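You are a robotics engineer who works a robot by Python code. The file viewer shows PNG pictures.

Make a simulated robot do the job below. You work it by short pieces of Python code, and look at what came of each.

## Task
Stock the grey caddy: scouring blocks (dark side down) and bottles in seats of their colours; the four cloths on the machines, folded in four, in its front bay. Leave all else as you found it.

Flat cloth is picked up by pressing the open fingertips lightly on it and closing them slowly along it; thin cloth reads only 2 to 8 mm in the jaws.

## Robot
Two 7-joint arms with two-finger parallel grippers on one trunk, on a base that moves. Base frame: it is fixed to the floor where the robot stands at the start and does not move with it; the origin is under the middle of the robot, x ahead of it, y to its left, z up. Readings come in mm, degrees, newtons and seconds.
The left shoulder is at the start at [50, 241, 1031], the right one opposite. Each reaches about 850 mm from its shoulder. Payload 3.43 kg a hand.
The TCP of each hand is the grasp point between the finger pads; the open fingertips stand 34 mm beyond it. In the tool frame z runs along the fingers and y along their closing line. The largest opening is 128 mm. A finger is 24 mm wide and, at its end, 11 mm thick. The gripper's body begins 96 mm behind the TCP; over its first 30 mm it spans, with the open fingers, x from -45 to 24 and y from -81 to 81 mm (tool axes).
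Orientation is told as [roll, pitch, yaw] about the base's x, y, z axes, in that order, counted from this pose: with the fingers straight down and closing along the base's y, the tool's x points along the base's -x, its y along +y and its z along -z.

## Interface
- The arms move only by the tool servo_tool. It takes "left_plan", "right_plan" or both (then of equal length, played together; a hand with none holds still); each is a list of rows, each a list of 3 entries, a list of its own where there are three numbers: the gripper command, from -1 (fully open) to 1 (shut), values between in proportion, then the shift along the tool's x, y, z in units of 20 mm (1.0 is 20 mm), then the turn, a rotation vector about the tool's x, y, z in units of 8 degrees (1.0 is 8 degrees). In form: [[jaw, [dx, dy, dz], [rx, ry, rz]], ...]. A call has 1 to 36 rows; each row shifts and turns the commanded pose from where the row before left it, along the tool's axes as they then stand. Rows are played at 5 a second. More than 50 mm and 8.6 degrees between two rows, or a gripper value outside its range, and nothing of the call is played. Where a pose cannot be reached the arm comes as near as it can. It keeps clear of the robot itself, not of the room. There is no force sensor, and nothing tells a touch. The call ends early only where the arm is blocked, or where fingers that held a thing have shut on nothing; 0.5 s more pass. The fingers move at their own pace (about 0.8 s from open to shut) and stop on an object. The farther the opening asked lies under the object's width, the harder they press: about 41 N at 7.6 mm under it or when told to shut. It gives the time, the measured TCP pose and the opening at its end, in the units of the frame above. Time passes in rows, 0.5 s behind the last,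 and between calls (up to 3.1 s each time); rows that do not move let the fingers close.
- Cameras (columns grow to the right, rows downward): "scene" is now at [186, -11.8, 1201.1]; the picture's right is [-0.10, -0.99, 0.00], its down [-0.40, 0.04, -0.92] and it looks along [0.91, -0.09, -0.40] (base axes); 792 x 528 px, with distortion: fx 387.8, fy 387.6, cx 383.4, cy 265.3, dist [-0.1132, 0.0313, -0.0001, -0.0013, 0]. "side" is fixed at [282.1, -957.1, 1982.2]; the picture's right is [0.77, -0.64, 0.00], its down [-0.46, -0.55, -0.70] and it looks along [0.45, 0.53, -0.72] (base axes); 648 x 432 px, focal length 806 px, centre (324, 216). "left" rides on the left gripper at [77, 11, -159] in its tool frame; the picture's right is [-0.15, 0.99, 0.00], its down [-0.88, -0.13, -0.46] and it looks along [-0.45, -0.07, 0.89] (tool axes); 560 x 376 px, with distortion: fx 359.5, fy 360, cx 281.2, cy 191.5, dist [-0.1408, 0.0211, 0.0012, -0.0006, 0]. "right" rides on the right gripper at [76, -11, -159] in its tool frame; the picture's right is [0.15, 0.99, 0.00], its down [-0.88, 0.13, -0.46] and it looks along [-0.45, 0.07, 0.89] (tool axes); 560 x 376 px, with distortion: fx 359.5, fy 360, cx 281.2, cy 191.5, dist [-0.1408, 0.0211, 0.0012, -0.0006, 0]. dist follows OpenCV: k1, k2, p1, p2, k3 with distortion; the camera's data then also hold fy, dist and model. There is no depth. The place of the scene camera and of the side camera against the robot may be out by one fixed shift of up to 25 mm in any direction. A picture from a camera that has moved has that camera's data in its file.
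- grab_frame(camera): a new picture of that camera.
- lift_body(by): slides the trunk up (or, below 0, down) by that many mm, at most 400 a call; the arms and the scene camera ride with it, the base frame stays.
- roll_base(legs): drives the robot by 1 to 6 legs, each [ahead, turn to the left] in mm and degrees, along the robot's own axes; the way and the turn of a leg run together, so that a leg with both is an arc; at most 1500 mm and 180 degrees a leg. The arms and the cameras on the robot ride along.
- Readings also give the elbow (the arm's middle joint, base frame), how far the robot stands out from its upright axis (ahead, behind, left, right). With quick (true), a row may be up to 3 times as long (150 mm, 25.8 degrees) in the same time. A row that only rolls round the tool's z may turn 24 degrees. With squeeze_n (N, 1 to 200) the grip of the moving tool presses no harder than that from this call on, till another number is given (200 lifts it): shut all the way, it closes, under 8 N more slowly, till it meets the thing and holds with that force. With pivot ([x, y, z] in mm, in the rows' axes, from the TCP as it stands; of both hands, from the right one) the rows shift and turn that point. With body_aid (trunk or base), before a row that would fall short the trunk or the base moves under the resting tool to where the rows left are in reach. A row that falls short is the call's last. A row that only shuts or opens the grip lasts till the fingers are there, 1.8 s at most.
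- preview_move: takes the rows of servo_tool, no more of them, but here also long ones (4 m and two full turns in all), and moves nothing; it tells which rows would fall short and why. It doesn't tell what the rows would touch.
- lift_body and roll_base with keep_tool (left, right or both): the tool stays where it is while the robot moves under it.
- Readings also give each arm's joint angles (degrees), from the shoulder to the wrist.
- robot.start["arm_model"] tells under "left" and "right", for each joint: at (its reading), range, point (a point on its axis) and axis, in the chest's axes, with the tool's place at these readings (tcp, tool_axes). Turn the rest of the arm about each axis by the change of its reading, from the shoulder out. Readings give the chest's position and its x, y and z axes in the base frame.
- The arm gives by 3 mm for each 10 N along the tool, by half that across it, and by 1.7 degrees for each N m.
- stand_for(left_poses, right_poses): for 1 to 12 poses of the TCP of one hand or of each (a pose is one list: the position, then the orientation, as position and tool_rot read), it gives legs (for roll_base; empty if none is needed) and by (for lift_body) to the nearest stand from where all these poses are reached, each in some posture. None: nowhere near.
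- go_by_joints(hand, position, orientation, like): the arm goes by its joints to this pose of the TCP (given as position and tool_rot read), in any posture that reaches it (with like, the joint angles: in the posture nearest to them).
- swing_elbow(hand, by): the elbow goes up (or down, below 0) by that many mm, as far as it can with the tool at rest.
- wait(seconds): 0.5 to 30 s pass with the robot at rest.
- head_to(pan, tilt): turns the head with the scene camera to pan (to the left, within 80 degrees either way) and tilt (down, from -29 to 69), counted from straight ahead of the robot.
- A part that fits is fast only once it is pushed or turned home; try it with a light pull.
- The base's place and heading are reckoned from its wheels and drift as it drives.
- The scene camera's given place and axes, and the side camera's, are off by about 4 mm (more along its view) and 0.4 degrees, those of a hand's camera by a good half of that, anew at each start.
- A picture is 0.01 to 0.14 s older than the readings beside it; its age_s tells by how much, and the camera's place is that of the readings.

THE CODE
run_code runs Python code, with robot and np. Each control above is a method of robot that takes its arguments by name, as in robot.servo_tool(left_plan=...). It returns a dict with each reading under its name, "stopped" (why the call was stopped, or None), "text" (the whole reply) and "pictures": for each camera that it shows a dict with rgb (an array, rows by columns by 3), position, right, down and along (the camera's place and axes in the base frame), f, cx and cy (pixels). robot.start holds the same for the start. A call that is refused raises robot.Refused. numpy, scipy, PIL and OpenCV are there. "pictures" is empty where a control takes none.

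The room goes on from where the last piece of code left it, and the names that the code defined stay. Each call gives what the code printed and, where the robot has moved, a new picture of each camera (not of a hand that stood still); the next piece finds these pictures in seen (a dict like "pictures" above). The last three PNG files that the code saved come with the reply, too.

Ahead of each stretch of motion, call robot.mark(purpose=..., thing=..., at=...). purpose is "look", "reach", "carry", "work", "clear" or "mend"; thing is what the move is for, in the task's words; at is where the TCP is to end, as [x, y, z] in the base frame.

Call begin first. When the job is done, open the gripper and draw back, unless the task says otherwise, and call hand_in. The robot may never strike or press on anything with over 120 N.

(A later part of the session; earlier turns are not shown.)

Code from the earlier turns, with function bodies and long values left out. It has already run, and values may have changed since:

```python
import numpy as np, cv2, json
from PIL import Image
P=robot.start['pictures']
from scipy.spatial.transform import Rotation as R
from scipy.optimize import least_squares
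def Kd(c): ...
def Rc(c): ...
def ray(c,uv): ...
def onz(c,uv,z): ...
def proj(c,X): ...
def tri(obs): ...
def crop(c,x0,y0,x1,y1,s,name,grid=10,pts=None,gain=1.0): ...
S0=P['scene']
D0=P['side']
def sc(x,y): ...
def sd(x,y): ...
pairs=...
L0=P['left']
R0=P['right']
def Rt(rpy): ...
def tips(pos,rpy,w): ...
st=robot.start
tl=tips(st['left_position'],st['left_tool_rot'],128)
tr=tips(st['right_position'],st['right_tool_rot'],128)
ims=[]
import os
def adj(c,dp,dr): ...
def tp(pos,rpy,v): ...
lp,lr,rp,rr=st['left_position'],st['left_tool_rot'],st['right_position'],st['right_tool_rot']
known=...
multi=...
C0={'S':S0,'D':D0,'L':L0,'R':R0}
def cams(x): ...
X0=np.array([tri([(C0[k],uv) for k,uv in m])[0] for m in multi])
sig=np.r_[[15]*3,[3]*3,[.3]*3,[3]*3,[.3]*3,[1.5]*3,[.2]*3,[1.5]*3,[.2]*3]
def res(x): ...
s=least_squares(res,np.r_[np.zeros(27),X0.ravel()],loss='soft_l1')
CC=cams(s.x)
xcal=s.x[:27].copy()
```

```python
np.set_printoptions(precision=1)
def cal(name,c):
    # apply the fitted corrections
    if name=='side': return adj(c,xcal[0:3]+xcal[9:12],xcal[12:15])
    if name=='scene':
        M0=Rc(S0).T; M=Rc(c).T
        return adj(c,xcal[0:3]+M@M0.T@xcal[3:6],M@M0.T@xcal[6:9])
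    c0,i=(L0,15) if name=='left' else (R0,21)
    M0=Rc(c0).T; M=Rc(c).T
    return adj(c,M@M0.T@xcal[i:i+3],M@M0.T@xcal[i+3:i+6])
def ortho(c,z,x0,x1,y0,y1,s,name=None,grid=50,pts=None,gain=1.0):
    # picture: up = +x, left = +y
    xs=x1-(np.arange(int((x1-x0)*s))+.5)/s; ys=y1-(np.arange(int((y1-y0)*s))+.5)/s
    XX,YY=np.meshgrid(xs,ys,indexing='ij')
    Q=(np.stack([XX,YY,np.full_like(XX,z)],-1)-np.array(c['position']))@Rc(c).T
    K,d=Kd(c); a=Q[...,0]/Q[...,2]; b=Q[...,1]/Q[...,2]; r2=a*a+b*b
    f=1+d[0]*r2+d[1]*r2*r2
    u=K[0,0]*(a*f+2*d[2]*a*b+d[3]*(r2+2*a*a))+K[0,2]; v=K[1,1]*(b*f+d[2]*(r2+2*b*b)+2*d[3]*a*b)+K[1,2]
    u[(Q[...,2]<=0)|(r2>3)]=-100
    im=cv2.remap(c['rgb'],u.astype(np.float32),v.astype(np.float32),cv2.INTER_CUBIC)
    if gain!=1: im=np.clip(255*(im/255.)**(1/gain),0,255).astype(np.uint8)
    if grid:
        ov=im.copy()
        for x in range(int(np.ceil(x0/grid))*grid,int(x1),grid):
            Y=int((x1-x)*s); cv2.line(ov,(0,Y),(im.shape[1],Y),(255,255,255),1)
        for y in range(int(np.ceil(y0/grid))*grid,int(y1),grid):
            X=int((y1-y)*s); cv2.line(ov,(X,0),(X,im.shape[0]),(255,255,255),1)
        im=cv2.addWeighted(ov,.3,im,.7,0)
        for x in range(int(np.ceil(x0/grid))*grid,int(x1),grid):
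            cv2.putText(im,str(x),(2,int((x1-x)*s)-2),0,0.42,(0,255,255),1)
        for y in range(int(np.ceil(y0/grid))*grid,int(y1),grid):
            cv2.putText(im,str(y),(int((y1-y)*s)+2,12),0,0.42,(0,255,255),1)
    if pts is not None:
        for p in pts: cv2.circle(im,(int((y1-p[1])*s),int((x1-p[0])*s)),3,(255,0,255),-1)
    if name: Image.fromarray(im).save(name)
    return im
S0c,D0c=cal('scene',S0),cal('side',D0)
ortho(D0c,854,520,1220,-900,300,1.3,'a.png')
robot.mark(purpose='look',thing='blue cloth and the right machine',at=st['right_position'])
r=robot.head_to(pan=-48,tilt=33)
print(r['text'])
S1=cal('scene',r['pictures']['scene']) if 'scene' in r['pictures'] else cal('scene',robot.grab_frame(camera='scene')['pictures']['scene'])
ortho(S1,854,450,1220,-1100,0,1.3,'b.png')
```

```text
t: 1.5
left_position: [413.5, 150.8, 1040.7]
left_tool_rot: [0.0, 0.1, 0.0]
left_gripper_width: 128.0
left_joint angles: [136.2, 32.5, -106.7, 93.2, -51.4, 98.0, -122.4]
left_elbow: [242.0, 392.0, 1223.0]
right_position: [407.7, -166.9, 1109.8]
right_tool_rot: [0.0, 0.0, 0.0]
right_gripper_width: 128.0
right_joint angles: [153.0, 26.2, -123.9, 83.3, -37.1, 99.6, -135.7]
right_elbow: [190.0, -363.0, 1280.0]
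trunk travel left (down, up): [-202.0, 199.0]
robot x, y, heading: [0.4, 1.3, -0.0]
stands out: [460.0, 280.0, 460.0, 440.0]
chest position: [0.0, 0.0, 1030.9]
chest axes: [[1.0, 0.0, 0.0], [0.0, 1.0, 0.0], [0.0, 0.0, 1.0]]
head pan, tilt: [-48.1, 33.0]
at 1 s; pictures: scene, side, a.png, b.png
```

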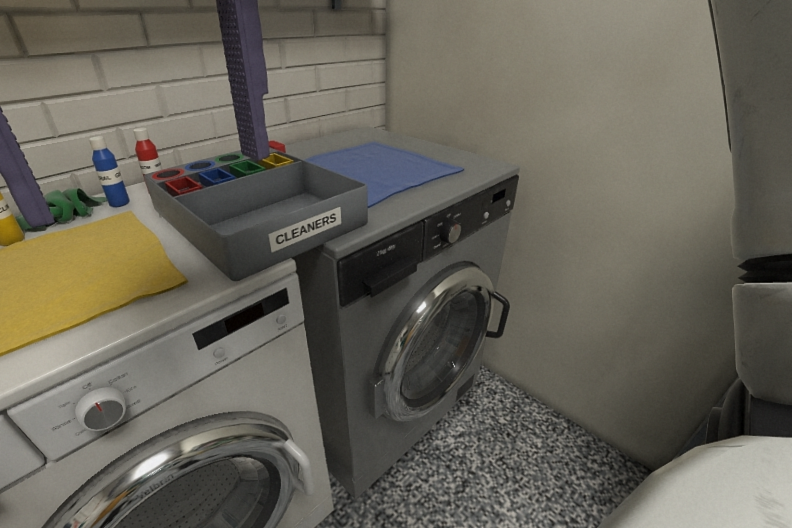

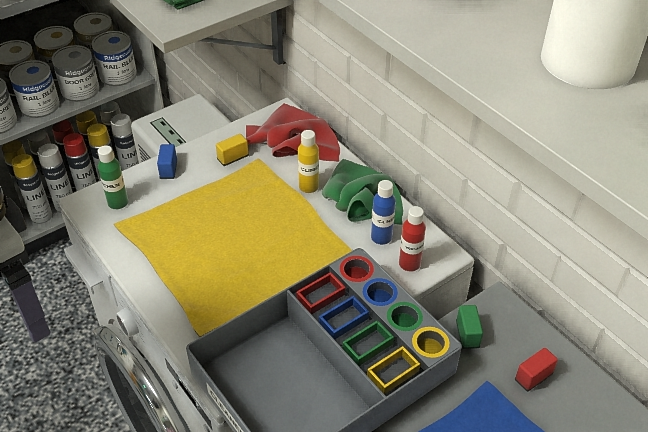

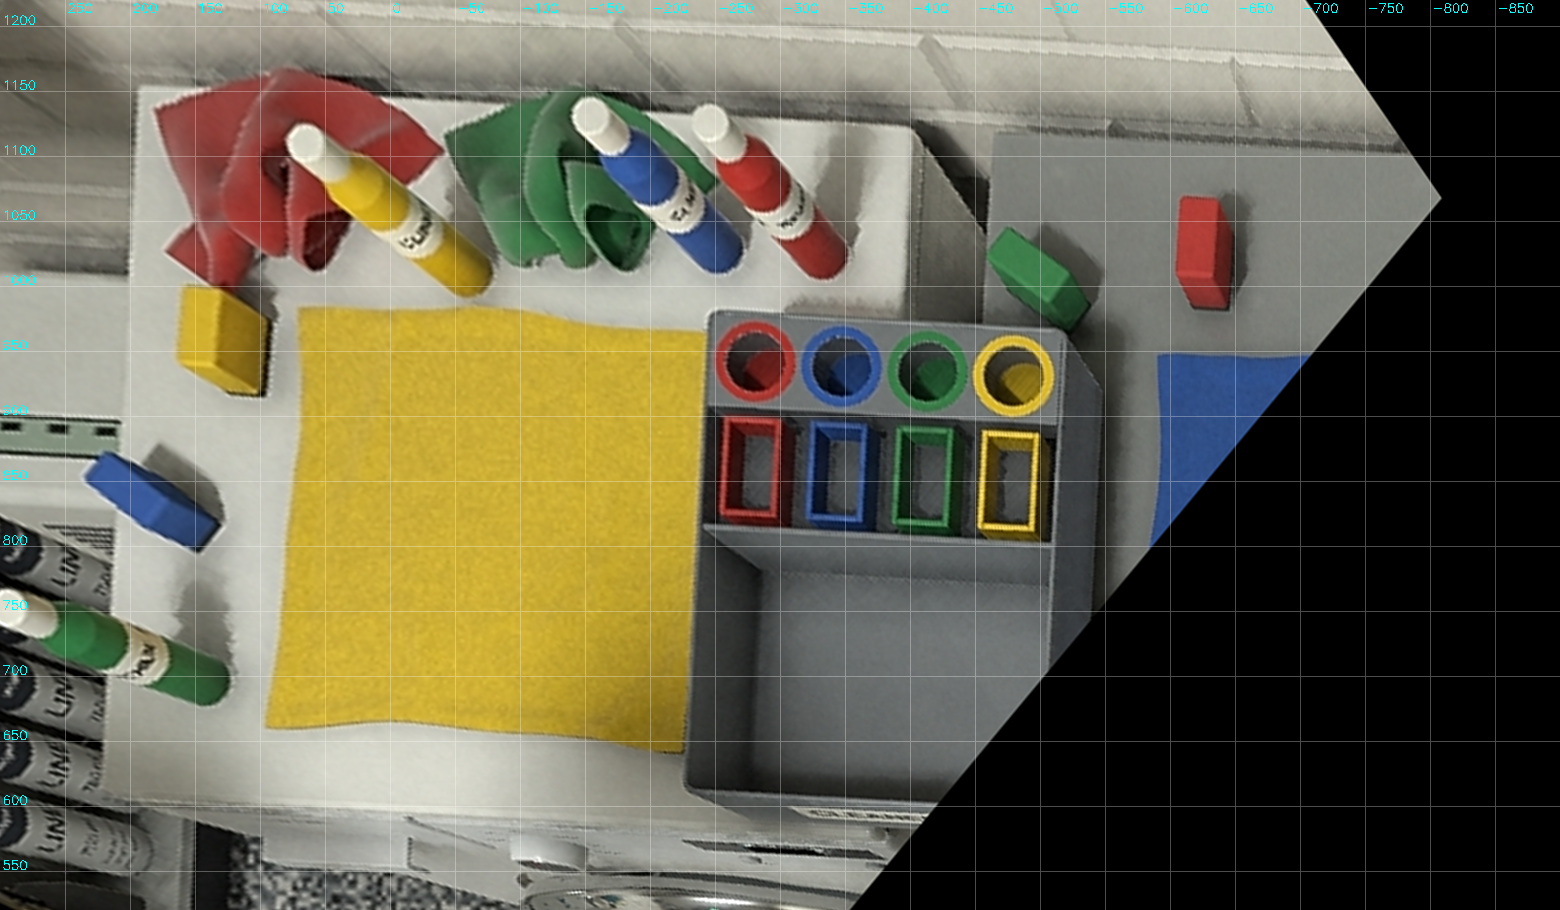

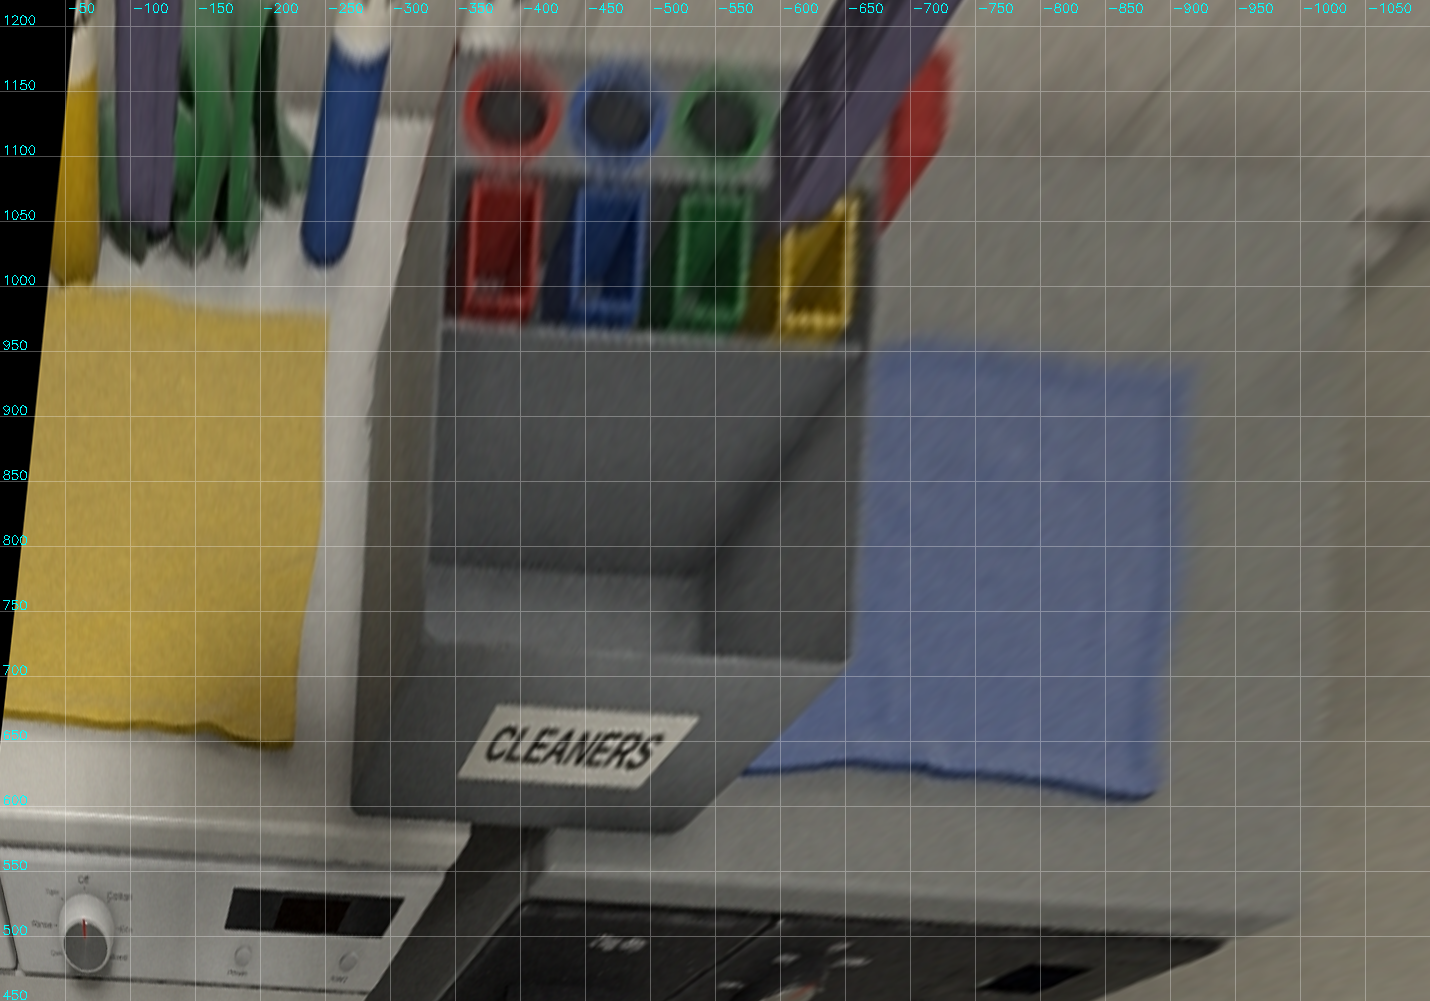

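```python
print('wall floor', onz(S1,[(484,364),(560,411),(650,470)],0))
print('dryer foot', onz(S1,[(355,497),(470,380)],0))
print('dryer top', onz(S1,[(519,170),(330,250),(372,128)],854))
robot.mark(purpose='look',thing='room for the base before the machines',at=st['right_position'])
r=robot.head_to(pan=0,tilt=62)
S2=cal('scene',r['pictures']['scene'])
print(S2['position'],S2['along'])
crop(S2,0,0,792,528,2,'a.png',grid=40,gain=1.3)
```

```text
wall floor [[  560.9 -1144.      0. ]
 [  235.3 -1125.4     0. ]
 [  -81.6 -1094.4     0. ]]
dryer foot [[  573.7  -434.      0. ]
 [  559.9 -1036.8     0. ]]
dryer top [[  505.   -974.5   854. ]
 [  558.2  -417.1   854. ]
 [ 1049.1 -1031.    854. ]]
Traceback (most recent call last):
  File "code6", line 7, in <module>
    S2=cal('scene',r['pictures']['scene'])
                   ~~~~~~~~~~~~~^^^^^^^^^
KeyError: 'scene'
at 3 s; pictures: scene, side
```

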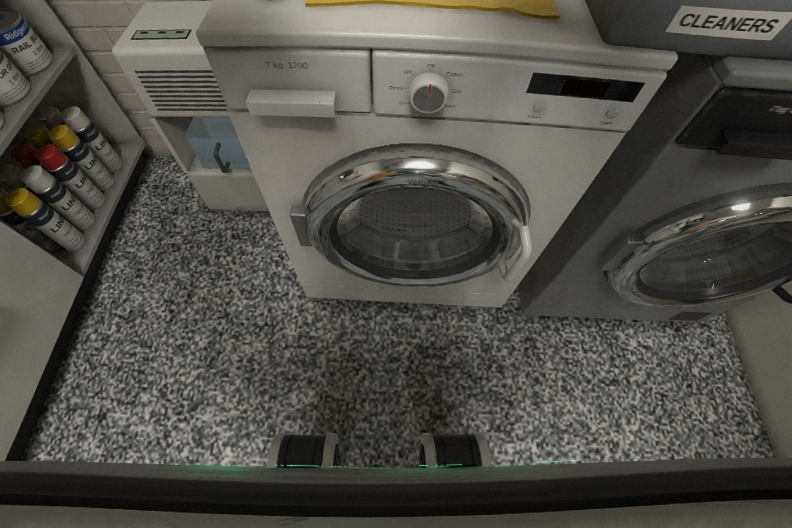

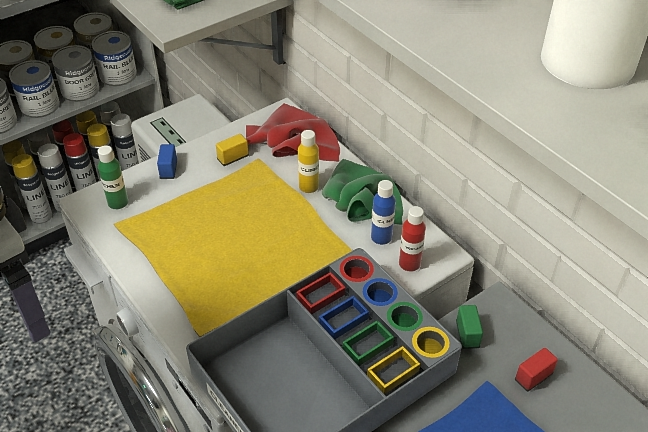

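```python
S2=cal('scene',seen['scene'])
print(S2['position'],S2['along'])
for z in (0,85,170): print(z,onz(S2,[(305,434),(452,434),(270,450),(492,450)],z))
print('washer foot',onz(S2,[(308,297),(503,306),(520,314),(720,321)],0))
print('shelf unit',onz(S2,[(152,150),(88,283),(30,455)],0))
for nm,ob in {'door top':[(S2,(420,150)),(S0c,sc(779,952))],'dial':[(S2,(429,98)),(S0c,sc(779,850))],
 'handle top':[(S2,(526,228)),(S1,(293,447)),(CC['L'],(86,137))],'handle bot':[(S2,(524,252)),(S1,(309,477)),(CC['L'],(111,118))],
 'dryer handle':[(S1,(506,301)),(S2,(792,302))],
 'left shelf corner':[(S0c,sc(418,312)),(D0c,sd(409,108))],'left shelf back':[(S0c,sc(508,275)),(D0c,sd(735,-8))],
 'bracket bottom':[(S0c,sc(476,434)),(D0c,sd(699,157))]}.items():
    print(nm,*tri(ob))
# top shelf: front top edge in side view, underside back edge in the scene view
for x in (880,900,920,940,960):
    v=ray(D0c,[sd(830,0),sd(1620,490)]); o=D0c['position']
    print(x,[o+v[i]*((x-o[0])/v[i,0]) for i in range(2)])
v=ray(S0c,[sc(565,183),sc(560,18),sc(900,22),sc(505,14),sc(480,0)]);o=S0c['position']
print([o+w*((1165-o[0])/w[0]) for w in v])
crop(S2,0,0,792,528,2,'a.png',grid=40,gain=1.3)
```

```text
[ 150.9   -5.4 1115.7] [ 0.5  0.  -0.9]
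0 [[ 222.6  207.6    0. ]
 [ 222.4 -189.4    0. ]
 [ 179.9  298.7    0. ]
 [ 179.1 -294.5    0. ]]
85 [[ 217.2  191.3   85. ]
 [ 216.9 -175.4   85. ]
 [ 177.7  275.6   85. ]
 [ 177.  -272.5   85. ]]
170 [[ 211.7  175.1  170. ]
 [ 211.5 -161.4  170. ]
 [ 175.5  252.4  170. ]
 [ 174.8 -250.4  170. ]]
washer foot [[  625.6   231.9     0. ]
 [  593.6  -377.      0. ]
 [  566.5  -427.2     0. ]
 [  530.6 -1102.9     0. ]]
shelf unit [[1270.4  938.8    0. ]
 [ 671.2  990.7    0. ]
 [ 140.   980.9    0. ]]
door top [531.  -56.7 728.1] [array([1.4, 0.2]), array([-1.5, -0.1])]
dial [561.  -62.3 790.2] [array([-0.5, -0.1]), array([0.5, 0.1])]
handle top [ 489.6 -239.8  586. ] [array([0.3, 4.7]), array([-3.8,  4. ]), array([-3.8,  5. ])]
handle bot [ 487.  -250.8  486.4] [array([-8.7, 10.6]), array([-5.5,  1.2]), array([-11. ,   7.9])]
dryer handle [  55.8  230.  1358.6] [array([ 30.7, -36.2]), array([-82.6,   2.9])]
left shelf corner [ 886.9  216.6 1096.6] [array([-0.5, -0.5]), array([0.3, 0.6])]
left shelf back [1182.3  197.4 1096.5] [array([1., 1.]), array([-0.7, -1.4])]
bracket bottom [1188.3  264.1  896.3] [array([0.9, 0.9]), array([-0.6, -1.4])]
880 [array([ 880. , -275. , 1419.8]), array([ 880., -742., 1425.])]
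900 [array([ 900. , -251.8, 1401.4]), array([ 900. , -734.5, 1406.8])]
920 [array([ 920. , -228.5, 1383. ]), array([ 920. , -727. , 1388.6])]
940 [array([ 940. , -205.3, 1364.6]), array([ 940. , -719.6, 1370.4])]
960 [array([ 960. , -182.1, 1346.2]), array([ 960. , -712.1, 1352.2])]
[array([1165. ,  119.5, 1202.1]), array([1165. ,  111.7, 1374. ]), array([1165. , -266.1, 1375.7]), array([1165. ,  170.6, 1378.7]), array([1165. ,  196. , 1392.8])]
at 3 s; pictures: a.png
```

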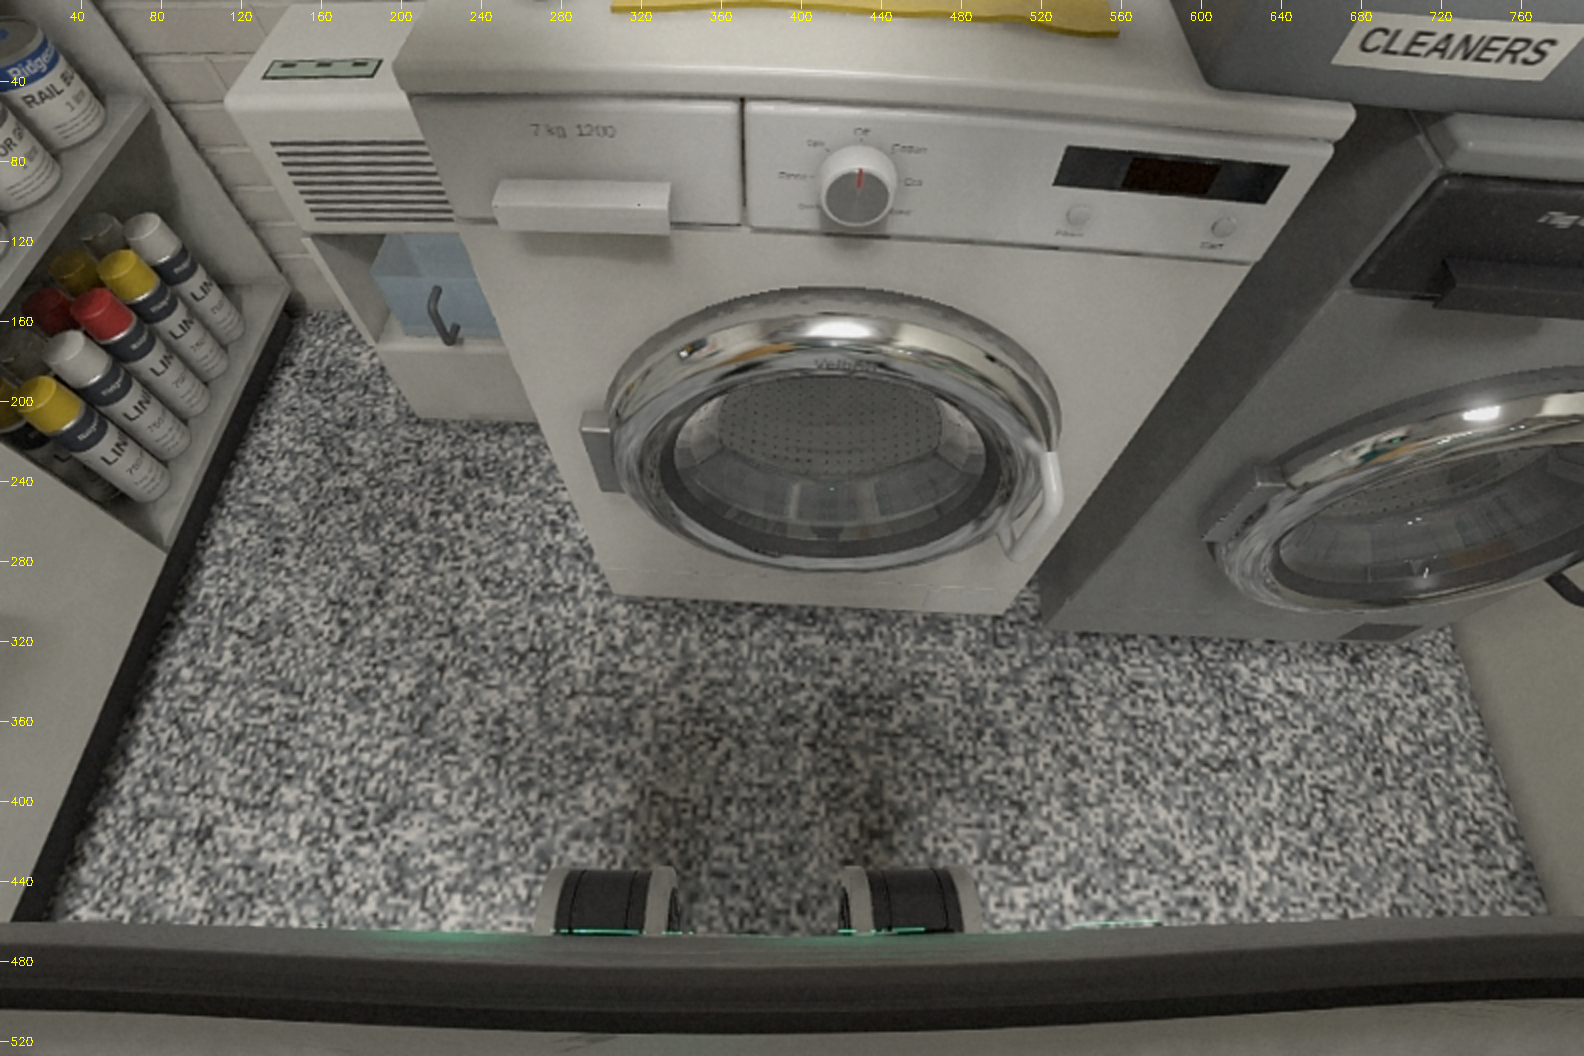

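```python
AM=robot.start['arm_model']
def _rot(a,t):
    c,s=np.cos(t),np.sin(t);x,y,z=a;C=1-c
    return np.array([[c+x*x*C,x*y*C-z*s,x*z*C+y*s],[y*x*C+z*s,c+y*y*C,y*z*C-x*s],[z*x*C-y*s,z*y*C+x*s,c+z*z*C]])
ARM={}
for h in AM:
    m=AM[h];ax=np.array(m['axis']);ax/=np.linalg.norm(ax,axis=1)[:,None]
    u,_,vt=np.linalg.svd(np.array(m['tool_axes']).T)
    ARM[h]=dict(q0=np.array(m['at']),rng=np.array(m['range']),pt=np.array(m['point']),ax=ax,tcp=np.array(m['tcp']),M=u@vt)
def fk(h,q,full=False):
    A=ARM[h];Rm=np.eye(3);t=np.zeros(3);pts=[];axs=[]
    for i in range(7):
        pts.append(Rm@A['pt'][i]+t);axs.append(Rm@A['ax'][i])
        Ri=_rot(A['ax'][i],np.radians(q[i]-A['q0'][i]));t=t+Rm@(A['pt'][i]-Ri@A['pt'][i]);Rm=Rm@Ri
    p=Rm@A['tcp']+t;M=Rm@A['M']
    return (p,M,np.array(pts),np.array(axs)) if full else (p,M)
def ik(h,p,M,q,it=80,mid=0.02):
    A=ARM[h];q=np.array(q,float);lo,hi=A['rng'][:,0]+2,A['rng'][:,1]-2
    for k in range(it):
        pp,MM,pts,axs=fk(h,q,True)
        e=np.r_[(p-pp)/300,R.from_matrix(M@MM.T).as_rotvec()]
        if np.linalg.norm(e)<3e-4 and k>8: break
        J=np.vstack([np.cross(axs,pp-pts).T/300,axs.T])
        w=np.ones(7)
        for _ in range(2):
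            Jw=J*w; Ji=Jw.T@np.linalg.inv(Jw@Jw.T+1e-3*np.eye(6)); dq=Ji@e
            if k<it*0.6:
                z=(q-(lo+hi)/2)/((hi-lo)/2); g=-mid*8*z**5
                dq=dq+(np.eye(7)-Ji@Jw)@(g*w)
            bad=((q<=lo+1e-6)&(dq<0))|((q>=hi-1e-6)&(dq>0))
            if not bad.any(): break
            w[bad]=0
        n=np.abs(dq).max()
        if n>.3:dq*=.3/n
        q=np.clip(q+np.degrees(dq),lo,hi)
    pp,MM,pts,axs=fk(h,q,True)
    return q,np.linalg.norm(p-pp),np.degrees(np.linalg.norm(R.from_matrix(M@MM.T).as_rotvec())),pts
def tochest(stand,p,M):
    x,y,hd,z=stand;B=_rot([0,0,1],np.radians(hd))
    return B.T@(np.array(p,float)-[x,y,z]),B.T@M
def ikw(h,stand,p,M,q=None):
    pc,Mc=tochest(stand,p,M)
    q,e,a,pts=ik(h,pc,Mc,ARM[h]['q0'] if q is None else q)
    x,y,hd,z=stand;B=_rot([0,0,1],np.radians(hd))
    return q,e,a,pts@B.T+[x,y,z]
def ori(az,tilt,spin=0):
    # fingers lean toward azimuth az by tilt; spin 0: camera under/near side, 180: camera on top/far side
    return _rot([0,0,1],np.radians(az))@_rot([0,1,0],np.radians(-tilt))@_rot([0,0,1],np.radians(spin))@np.diag([-1.,1,-1])
def rpy(M): return R.from_matrix(M@np.diag([-1.,1,-1])).as_euler('xyz',degrees=True)
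print(fk('left',ARM['left']['q0']))
for h in ARM:
    p,M,pts,axs=fk(h,np.zeros(7),True);print(h,p,M,pts)
ims=[]
for box in [(145,135,195,185),(205,125,255,175),(445,298,495,348),(510,343,560,393)]:
    crop(D0,*box,14,'t.png',grid=5); ims.append(np.array(Image.open('t.png')))
Image.fromarray(np.vstack([np.hstack(ims[:2]),np.hstack(ims[2:])])).save('c.png'); os.remove('t.png')
```

```text
(array([413.4, 150.8,   9.8]), array([[-1., -0., -0.],
       [-0.,  1.,  0.],
       [ 0.,  0., -1.]]))
left [  50.   241.3 -845.9] [[-1.  0.  0.]
 [ 0.  1. -0.]
 [-0. -0. -1.]] [[  50.   176.8    0. ]
 [  50.   241.2    0. ]
 [  50.   241.2  -93. ]
 [  70.   241.2 -309.9]
 [  50.   241.3 -405.9]
 [  50.1  241.3 -609.9]
 [  50.1  241.3 -664.9]]
right [  50.  -241.3 -846. ] [[-1.  0. -0.]
 [ 0.  1. -0.]
 [ 0. -0. -1.]] [[  50.  -176.7    0. ]
 [  50.  -241.1    0. ]
 [  50.  -241.1  -93.1]
 [  70.  -241.2 -310. ]
 [  50.  -241.2 -406. ]
 [  50.1 -241.2 -610. ]
 [  50.  -241.2 -665. ]]
at 3 s; pictures: c.png
```

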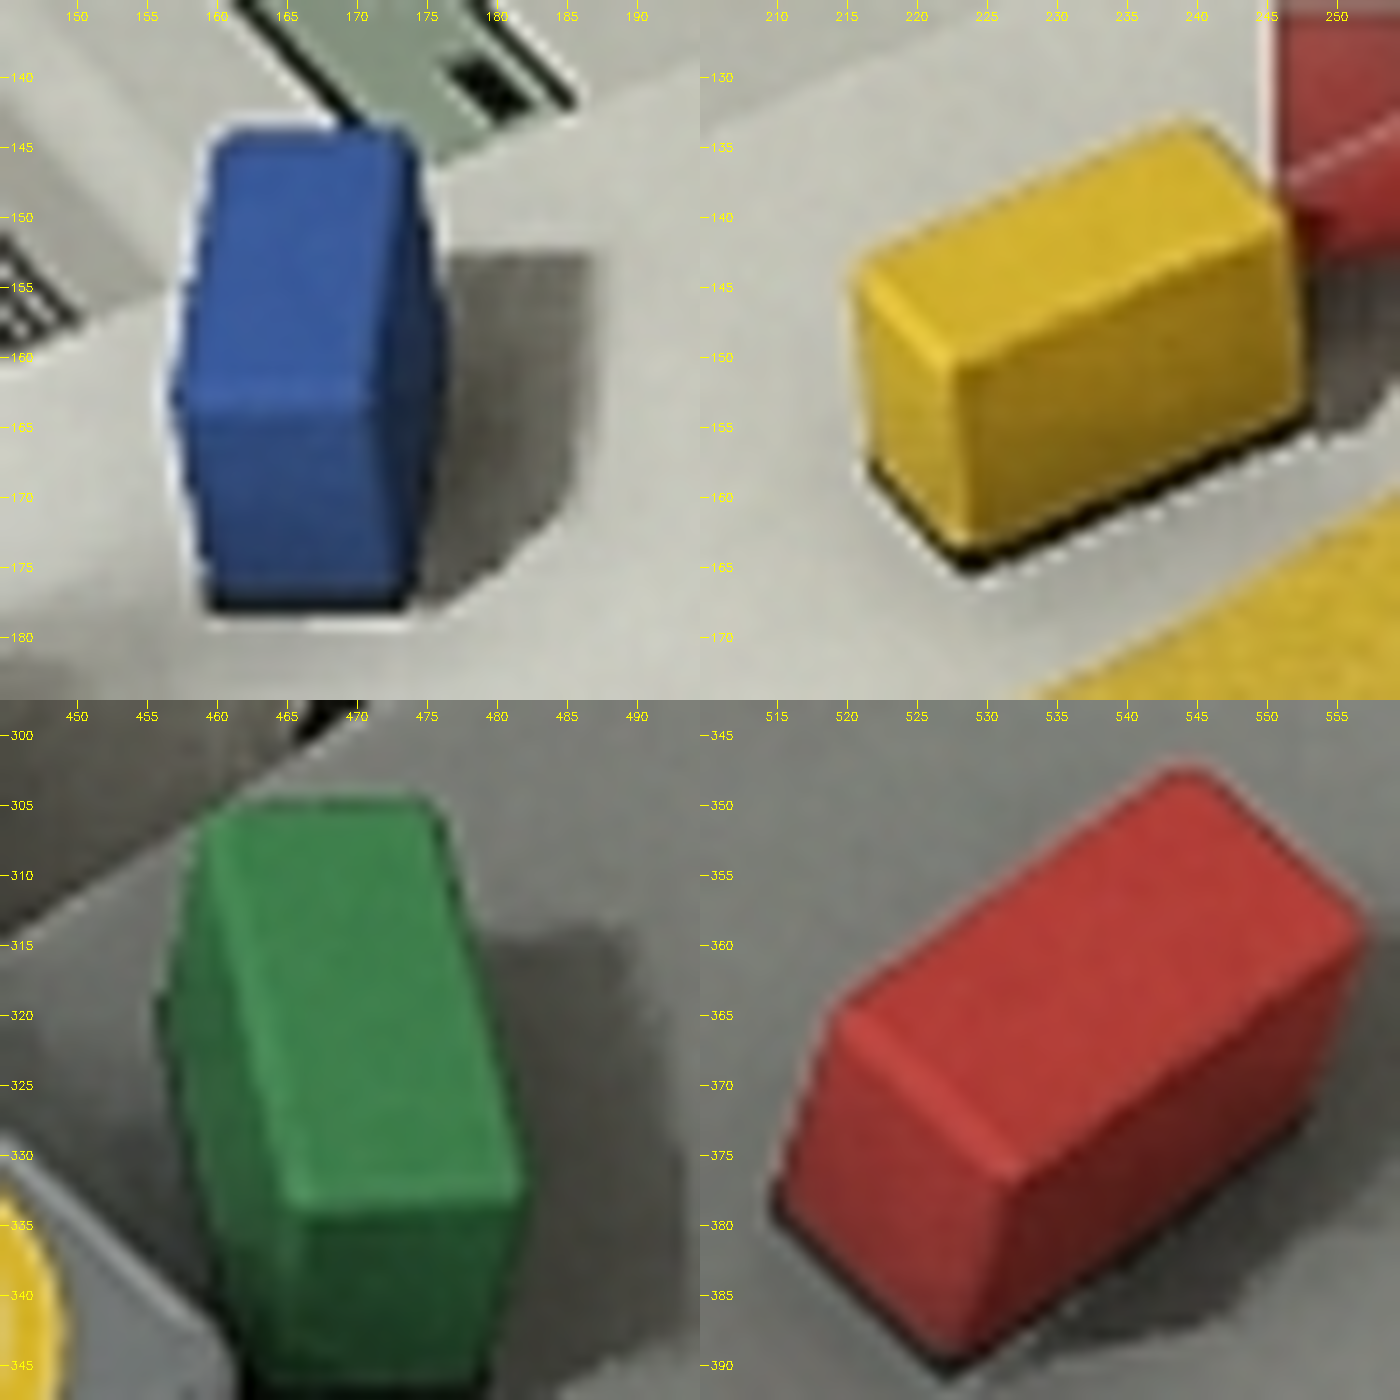

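```python
ZT=853.
bl={'blue':dict(top=[(156.6,163.5),(171.2,163.5),(174.0,143.5),(159.8,143.5)],bot={0:(159.1,178.5),1:(174,178.5)}),
'yellow':dict(top=[(215,143.2),(222.8,150.7),(246.8,140),(239.8,132.5)],bot={0:(216.3,158.5),1:(223.8,166),2:(248.3,154.5)}),
'green':dict(top=[(465.2,334),(482.3,333),(475.8,304.1),(458.8,304.8)],bot={0:(462.5,348.5),1:(479.5,347.7)}),
'red':dict(top=[(519,364.3),(532,376.8),(557.7,358.5),(544.7,346.5)],bot={0:(514.3,379),1:(527.2,391.5),2:(553.3,372.8)})}
def boxc(cx,cy,a,L,W,z):
    u=np.array([np.cos(np.radians(a)),np.sin(np.radians(a))]);v=np.array([-u[1],u[0]])
    return np.array([np.r_[np.array([cx,cy])+s*L/2*u+t*W/2*v,z] for s,t in [(-1,1),(-1,-1),(1,-1),(1,1)]])
def res(x):
    L,W,H=x[:3];r=[]
    for i,(k,b) in enumerate(bl.items()):
        cx,cy,a=x[3+3*i:6+3*i]
        r.append((proj(D0c,boxc(cx,cy,a,L,W,ZT+H))-b['top']).ravel())
        B=proj(D0c,boxc(cx,cy,a,L,W,ZT))
        for j,uv in b['bot'].items(): r.append(B[j]-uv)
    return np.concatenate(r)
s=least_squares(res,[58,30,42,830,165,55,945,110,-3,1000,-510,42,1010,-630,-3]);print(s.x[:3],s.x[3:].reshape(-1,3),np.abs(s.fun).max())
BLK={k:s.x[3+3*i:6+3*i] for i,k in enumerate(bl)};BL,BW,BH=s.x[:3]
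seat={'red':[(296.5,293),(310.5,306.7),(344,286.7),(329.7,272.5)],'blue':[(319,317.3),(333.3,331.5),(367.3,311),(352.8,296.3)],'green':[(343,342.7),(357.7,358.3),(392.5,336.5),(376.7,321.3)],'yellow':[(367.7,369),(384,386.5),(418.7,363.2),(402,346.8)]}
for k,v in seat.items():
    p=onz(D0c,v,923);print(k,p.mean(0),np.linalg.norm(p[1]-p[0]),np.linalg.norm(p[2]-p[1]),np.degrees(np.arctan2(*(p[2]+p[3]-p[0]-p[1])[1::-1])))
print(onz(D0c,[(356.2,268.2),(379.6,291.5),(404.2,316),(430.2,341.6)],924))
print('caps',onz(D0c,[sd(263,373),sd(770,333),sd(963,459),sd(1040,526)],988))
print('caddy',onz(D0c,[sd(468,862),(359,246.5),(462,346)],922),onz(S0c,[(714,309),(547,317)],922))
crop(D0,290,120,440,280,8,'a.png',grid=10)
```

```text
[58.8 28.5 40.8] [[ 823.9  161.7   51.8]
 [ 945.7  108.    -3.7]
 [ 990.9 -507.6   53.7]
 [1011.8 -633.1   -3.9]] 0.5793854239958591
red [ 824.8 -320.3  923. ] 36.57786338160633 69.05102163279759 -1.8750061188634186
blue [ 821.2 -382.2  923. ] 35.80085637093367 68.49963125238429 -2.8100533486711514
green [ 817.9 -444.4  923. ] 36.318939772140446 69.19360093708318 -3.1905953980272006
yellow [ 814.9 -505.9  923. ] 38.38686796064163 68.90012460532633 -3.2123935672639155
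[[ 900.4 -324.2  924. ]
 [ 896.8 -386.4  924. ]
 [ 893.1 -448.5  924. ]
 [ 889.9 -510.3  924. ]]
caps [[ 698.3  143.6  988. ]
 [1012.5  -57.4  988. ]
 [1030.7 -249.6  988. ]
 [1026.  -331.3  988. ]]
caddy [[ 595.6 -271.2  922. ]
 [ 938.  -289.1  922. ]
 [ 923.3 -546.9  922. ]] [[ 581.  -527.3  922. ]
 [ 593.  -272.   922. ]]
at 3 s; pictures: a.png
```

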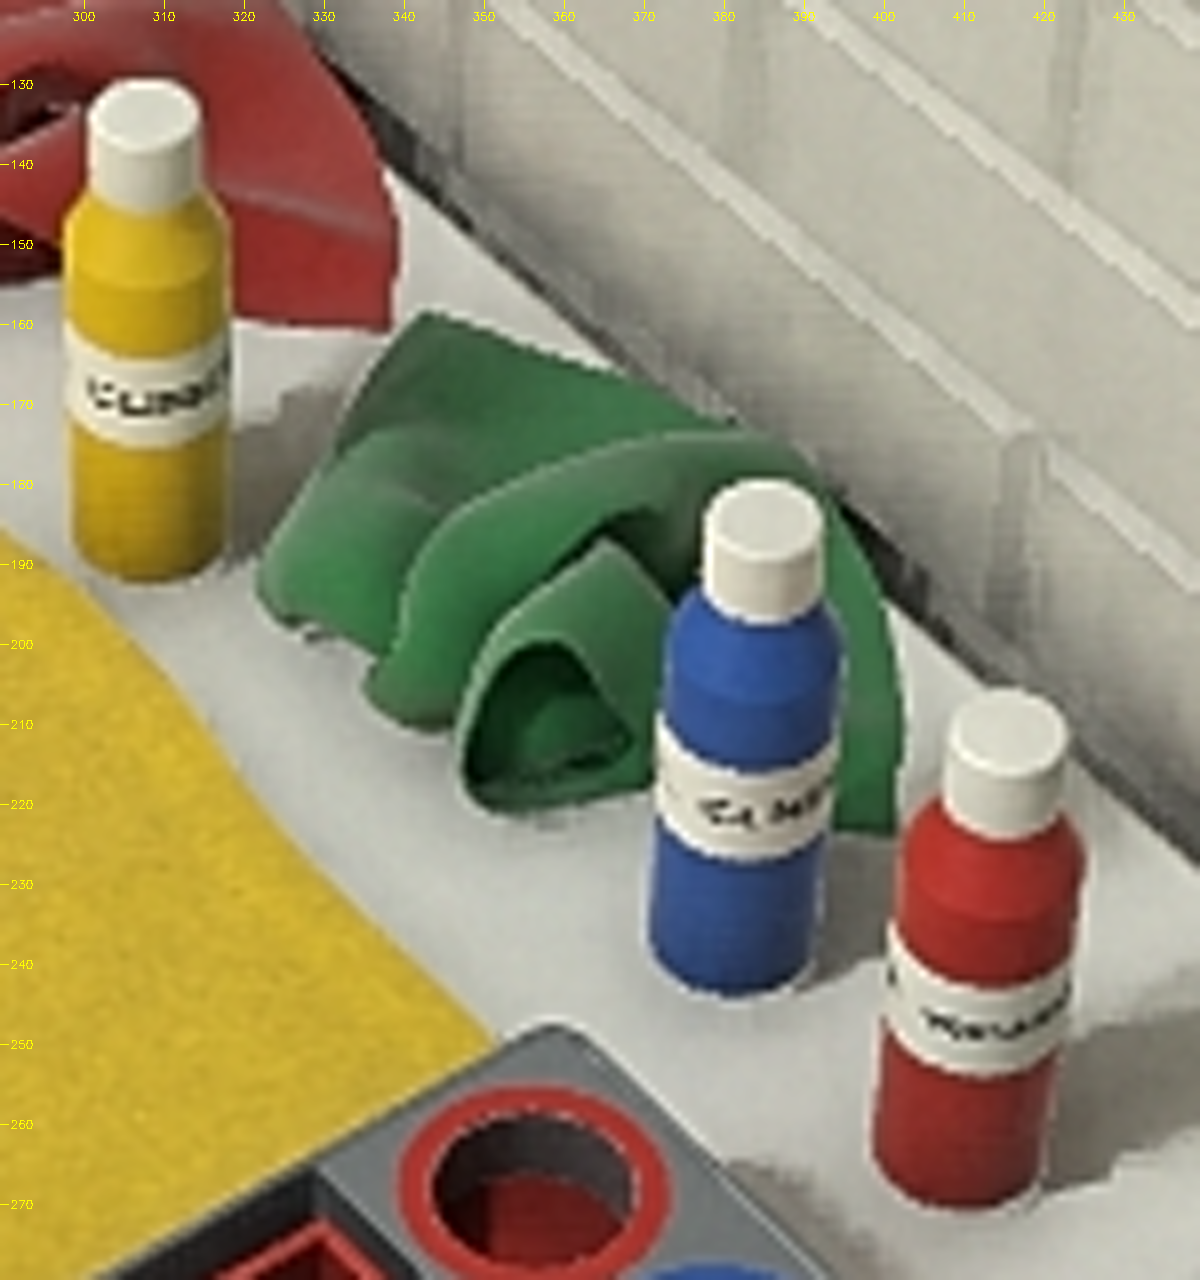

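```python
SEAT={k:np.array(v) for k,v in dict(red=(824.6,-320.3),blue=(821.3,-382.2),green=(818,-444.2),yellow=(814.7,-506.1)).items()}
RING={k:np.array(v) for k,v in dict(red=(900.3,-324.3),blue=(896.8,-386.4),green=(893.3,-448.4),yellow=(889.8,-510.4)).items()}
BOT={k:np.array(v) for k,v in dict(green=(698.2,143.2),yellow=(1012,-58),blue=(1030.4,-250),red=(1026,-331.3)).items()}
seeds=[np.array(s,float) for s in ([60,20,-20,70,0,-40,0],[100,30,-80,70,-50,80,60],[100,30,-80,70,-50,80,-110],[80,20,0,40,0,-80,0],[80,40,-30,50,60,-70,-60],[80,20,0,40,0,-80,150],[80,20,0,40,0,-80,-150])]
def best(h,stand,p,M):
    out=[]
    for sdd in seeds:
        q,e,a,pts=ikw(h,stand,p,M,sdd)
        if e<1.5 and a<.5: out.append((q,pts))
    return out
def dist(h,stand,p,M):
    pc,Mc=tochest(stand,p,M);return np.linalg.norm(pc-236*Mc[:,2]-[50,241.2 if h=='left' else -241.2,0])
for stand in [(300,-30,-3,1100),(300,-70,-3,1100),(300,-110,-3,1100)]:
    print(stand)
    for k in BLK:
        for h in ('right','left'):
          for da in (0,-90,90):
            a=BLK[k][2]+da
            for t in range(0,70,5):
                M=ori(a,t);d1=dist(h,stand,np.r_[BLK[k][:2],ZT+35]-20*M[:,2],M)
                M2=ori(-3+da,t);d2=dist(h,stand,np.r_[SEAT[k],940]-20*M2[:,2],M2)
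                if max(d1,d2)<595: print('  blk',k,h,da,t,round(d1),round(d2));break
    for k in BOT:
        for h in ('right','left'):
            sh=np.array([stand[0]+50,stand[1]+(241 if h=='left' else -241)])
            for t in range(0,90,5):
                a=np.degrees(np.arctan2(*(BOT[k]-sh)[::-1]));a2=np.degrees(np.arctan2(*(RING[k]-sh)[::-1]))
                M=ori(a,t);M2=ori(a2,t)
                d1=dist(h,stand,np.r_[BOT[k],976]-20*M[:,2],M);d2=dist(h,stand,np.r_[RING[k],1030]-20*M2[:,2],M2)
                if max(d1,d2)<595: print('  bot',k,h,round(a),round(a2),t,round(d1),round(d2));break
stand=(300,-50,-3,1100)
for spin in (0,180):
  for p,az,t in [((810,-380,950),-3,30),((1000,-300,990),-3,35),((800,-180,887),-3,0)]:
    print(spin,p,t)
    for q,pts in best('right',stand,p,ori(az,t,spin)): print('   ',q,pts[3])
```

```text
(300, -30, -3, 1100)
  blk blue right 0 15 589 440
  blk blue left -90 65 313 594
  blk yellow right 0 40 593 387
  blk green right -90 25 592 496
  blk red right 0 50 593 294
  bot green right 50 -18 5 545 590
  bot green left -11 -51 80 120 593
  bot yellow right 18 -24 30 588 497
  bot blue right 2 -12 30 574 468
  bot blue left -34 -48 60 588 581
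  bot red right -5 -6 25 593 485
(300, -70, -3, 1100)
  blk blue right 0 20 594 410
  blk blue left 0 55 379 594
  blk blue left -90 50 331 588
  blk yellow right 0 55 594 324
  blk green right -90 25 581 492
  blk red right 0 45 582 307
  bot green right 53 -14 5 575 580
  bot green left -5 -49 60 115 595
  bot yellow right 21 -20 35 581 461
  bot blue right 5 -8 30 576 462
  bot blue left -32 -46 50 593 582
  bot red right -2 -1 25 591 483
  bot red left -37 -42 70 591 489
(300, -110, -3, 1100)
  blk blue right 0 30 581 362
  blk blue left 0 35 379 594
  blk blue left -90 35 368 594
  blk green right -90 20 593 492
  blk red right 0 35 593 347
  bot green right 55 -10 10 584 551
  bot green left 2 -47 55 128 579
  bot yellow right 24 -16 40 577 429
  bot yellow left -16 -50 70 437 588
  bot blue right 8 -4 30 581 458
  bot blue left -29 -43 45 589 572
  bot red right 2 3 25 591 484
  bot red left -34 -40 60 585 485
0 (810, -380, 950) 30
    [ 58.6  55.4 -39.7 113.5  60.2 -96.5  41.7] [ 491.4 -549.8 1016.1]
    [ 103.3   65.   -95.6  113.5 -105.2   74.  -129. ] [ 468.3 -573.2 1132.4]
    [ 59.3  55.8 -40.7 113.5  60.6 -96.   42. ] [ 490.7 -551.1 1018.8]
    [ 59.   55.7 -40.3 113.5  60.4 -96.2  41.9] [ 490.9 -550.6 1017.7]
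    [ 58.7  55.5 -39.9 113.5  60.2 -96.4  41.8] [ 491.3 -550.  1016.5]
0 (1000, -300, 990) 35
    [ 68.4   7.5 -17.9  65.7  15.9 -96.1  13.1] [ 628.6 -343.1 1004.2]
    [ 103.8   28.9  -99.1   65.8 -100.    65.1 -139.5] [ 603.5 -440.3 1164.1]
    [ 67.1   2.   -8.9  65.7   6.5 -97.2   7.3] [ 629.7 -316.6  997.5]
    [ 75.   19.1 -40.7  65.7  37.5 -89.9  25.3] [ 623.4 -397.6 1038. ]
    [ 74.5  18.4 -39.2  65.7  36.2 -90.4  24.6] [ 623.8 -394.7 1035.3]
    [ 68.2 -14.   17.   65.7 -20.8 -95.2  -9.2] [ 628.3 -239.4 1005.5]
0 (800, -180, 887) 0
    [ 84.5  24.1 -77.8  84.9  84.  -99.4  59.8] [ 621.3 -417.2 1076.1]
    [  99.6   24.4  -99.7   85.   -80.7   85.1 -120.6] [ 618.1 -418.3 1145.3]
    [ 84.3  24.1 -77.6  84.9  83.8 -99.5  59.8] [ 621.3 -417.  1075.4]
    [ 84.4  24.1 -77.7  84.9  84.  -99.4  59.8] [ 621.3 -417.1 1075.9]
    [ 84.8  24.1 -78.2  84.9  84.3 -99.1  59.9] [ 621.3 -417.4 1077.5]
180 (810, -380, 950) 30
    [  78.5   63.2  -65.7  113.5   68.4  -84.7 -132.6] [ 477.5 -569.7 1076.9]
    [ 103.5   65.   -95.8  113.5 -105.2   74.    51. ] [ 468.1 -573.3 1132.8]
    [ 108.8   64.7 -102.2  113.5 -103.9   71.7   51.6] [ 466.5 -572.4 1144.5]
    [  68.2   60.3  -52.7  113.5   64.9  -90.  -134.9] [ 483.3 -562.9 1049.2]
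    [  65.1   59.   -48.6  113.5   63.6  -91.9 -135.8] [ 485.5 -559.7 1039.4]
180 (1000, -300, 990) 35
    [  94.4   29.   -81.3   65.8   68.   -73.3 -142. ] [ 609.7 -440.8 1124.4]
    [ 103.7   29.   -98.8   65.8 -100.1   65.2   40.5] [ 603.5 -440.4 1163.6]
    [ 109.4   27.7 -109.7   65.8  -92.4   59.9   41.1] [ 599.7 -434.8 1187.6]
    [ 70.5 -19.5  27.   65.8 -30.4 -92.5 165.2] [ 626.3 -213.8 1018.3]
    [  86.1   26.8  -65.3   65.8   56.8  -80.3 -145.8] [ 615.3 -431.7 1088.8]
    [ 69.3 -17.   22.4  65.8 -26.1 -93.8 167.7] [ 627.3 -225.1 1011.9]
    [  83.3   25.5  -59.7   65.8   52.7  -82.6 -147.4] [ 617.2 -426.2 1076.7]
180 (800, -180, 887) 0
    [  85.5   24.3  -79.4   85.    85.1  -98.3 -120.1] [ 621.2 -418.2 1081.1]
    [ 100.7   24.2 -101.2   85.   -79.7   84.2   59.3] [ 617.6 -417.6 1150. ]
    [ 109.7   21.5 -114.6   85.   -69.6   75.4   56.8] [ 612.4 -404.8 1191.7]
    [  85.3   24.3  -79.1   85.    84.9  -98.5 -120.1] [ 621.2 -418.  1080.1]
    [  85.1   24.2  -78.8   85.    84.7  -98.7 -120.1] [ 621.2 -417.9 1079.2]
at 3 s; pictures: none, as the robot has not moved
```

```python
robot.mark(purpose='reach',thing='scouring blocks on the machines',at=[710,-225,1210])
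r=robot.lift_body(by=100); print(r['stopped'],r['chest position'],r['left_position'])
r=robot.roll_base(legs=[[155,-13.5],[158,10.5]])
print(r['text'])
r=robot.head_to(pan=-12,tilt=47)
LAST=r
```

```text
None [0.2, 0.0, 1130.8] [413.5, 150.8, 1140.0]
t: 13.3
left_position: [680.6, 63.8, 1140.6]
left_tool_rot: [0.0, 0.1, -6.9]
left_gripper_width: 128.0
left_joint angles: [136.0, 32.5, -106.6, 93.1, -51.5, 98.1, -122.4]
left_elbow: [540.0, 324.0, 1322.0]
right_position: [636.2, -250.6, 1210.0]
right_tool_rot: [0.0, 0.1, -7.0]
right_gripper_width: 128.0
right_joint angles: [153.0, 26.1, -123.9, 83.2, -37.1, 99.7, -135.7]
right_elbow: [396.0, -419.0, 1380.0]
trunk travel left (down, up): [-302.0, 99.0]
robot x, y, heading: [252.1, -37.0, -6.7]
stands out: [460.0, 280.0, 460.0, 440.0]
chest position: [251.6, -35.9, 1130.7]
chest axes: [[0.9927, -0.1206, -0.0002], [0.1206, 0.9927, 0.0], [0.0002, 0.0, 1.0]]
head pan, tilt: [0.0, 62.1]
stopped in leg 2: the robot was blocked; the commanded pose is now the measured one
at 14 s; pictures: scene, right, left, side
```

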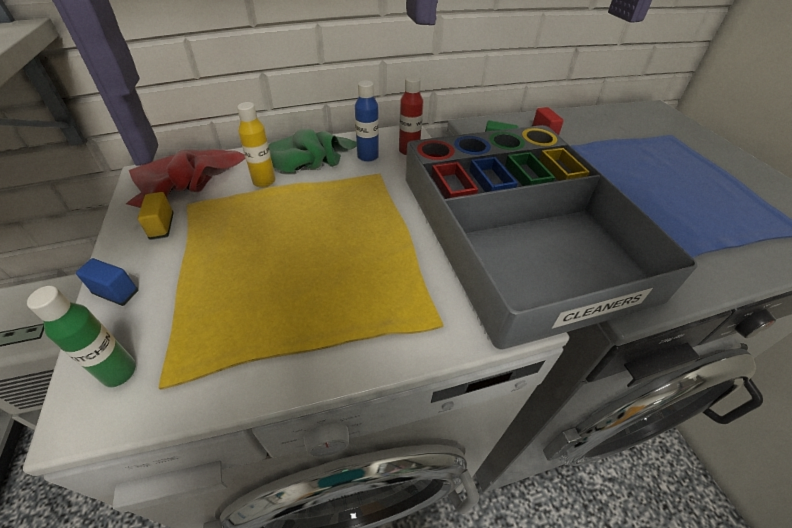

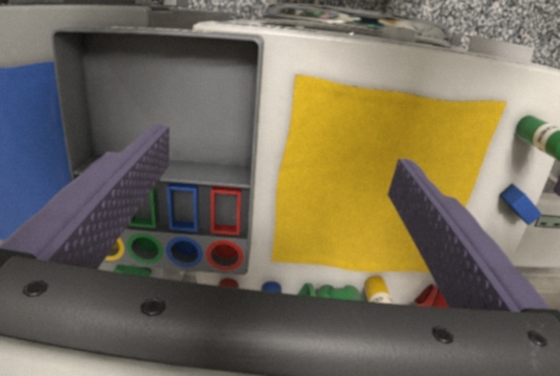

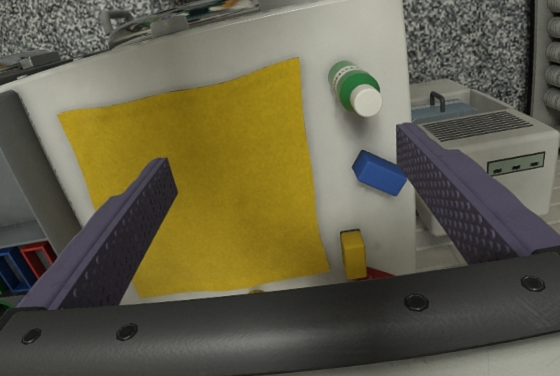

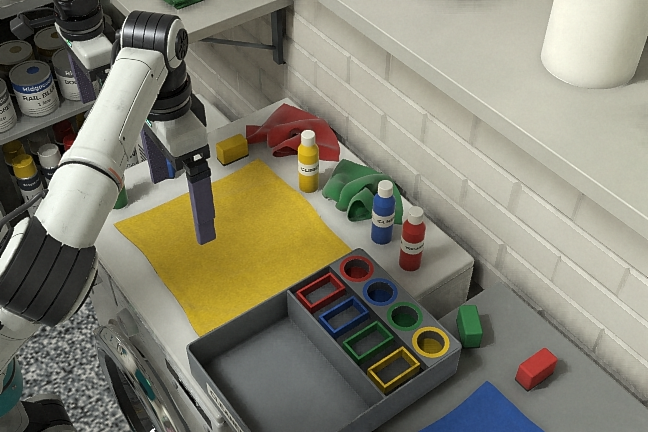

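```python
print(LAST['text'])
A1={k:cal(k,v) for k,v in seen.items()}
crop(A1['side'],0,290,200,432,7,'a.png',gain=1.5)
crop(A1['scene'],300,400,600,528,5,'b.png',gain=1.5)
for z in (0,100,200,300,400,500,600,700): print(z,onz(A1['side'],[(40,405),(72,425),(12,385)],z).round().tolist())
```

```text
t: 14.5
left_position: [680.7, 63.7, 1140.9]
left_tool_rot: [0.0, 0.1, -6.9]
left_gripper_width: 128.0
left_joint angles: [136.0, 32.5, -106.5, 93.0, -51.5, 98.1, -122.4]
left_elbow: [540.0, 323.0, 1322.0]
right_position: [636.0, -250.6, 1210.3]
right_tool_rot: [0.0, 0.0, -7.0]
right_gripper_width: 128.0
right_joint angles: [153.0, 26.1, -123.8, 83.2, -37.1, 99.6, -135.7]
right_elbow: [396.0, -419.0, 1380.0]
trunk travel left (down, up): [-302.0, 99.0]
robot x, y, heading: [252.2, -37.0, -6.7]
stands out: [460.0, 280.0, 460.0, 440.0]
chest position: [251.6, -35.9, 1130.8]
chest axes: [[0.9927, -0.1206, 0.0001], [0.1206, 0.9927, 0.0], [-0.0001, 0.0, 1.0]]
head pan, tilt: [-11.9, 47.0]
0 [[446.0, 430.0, 0.0], [485.0, 318.0, -0.0], [415.0, 539.0, 0.0]]
100 [[438.0, 359.0, 100.0], [475.0, 253.0, 100.0], [408.0, 463.0, 100.0]]
200 [[430.0, 288.0, 200.0], [465.0, 188.0, 200.0], [402.0, 386.0, 200.0]]
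300 [[422.0, 217.0, 300.0], [455.0, 123.0, 300.0], [395.0, 310.0, 300.0]]
400 [[414.0, 147.0, 400.0], [445.0, 57.0, 400.0], [389.0, 233.0, 400.0]]
500 [[406.0, 76.0, 500.0], [435.0, -8.0, 500.0], [382.0, 157.0, 500.0]]
600 [[398.0, 5.0, 600.0], [425.0, -73.0, 600.0], [376.0, 80.0, 600.0]]
700 [[390.0, -66.0, 700.0], [415.0, -138.0, 700.0], [369.0, 4.0, 700.0]]
at 14 s; pictures: a.png, b.png
```

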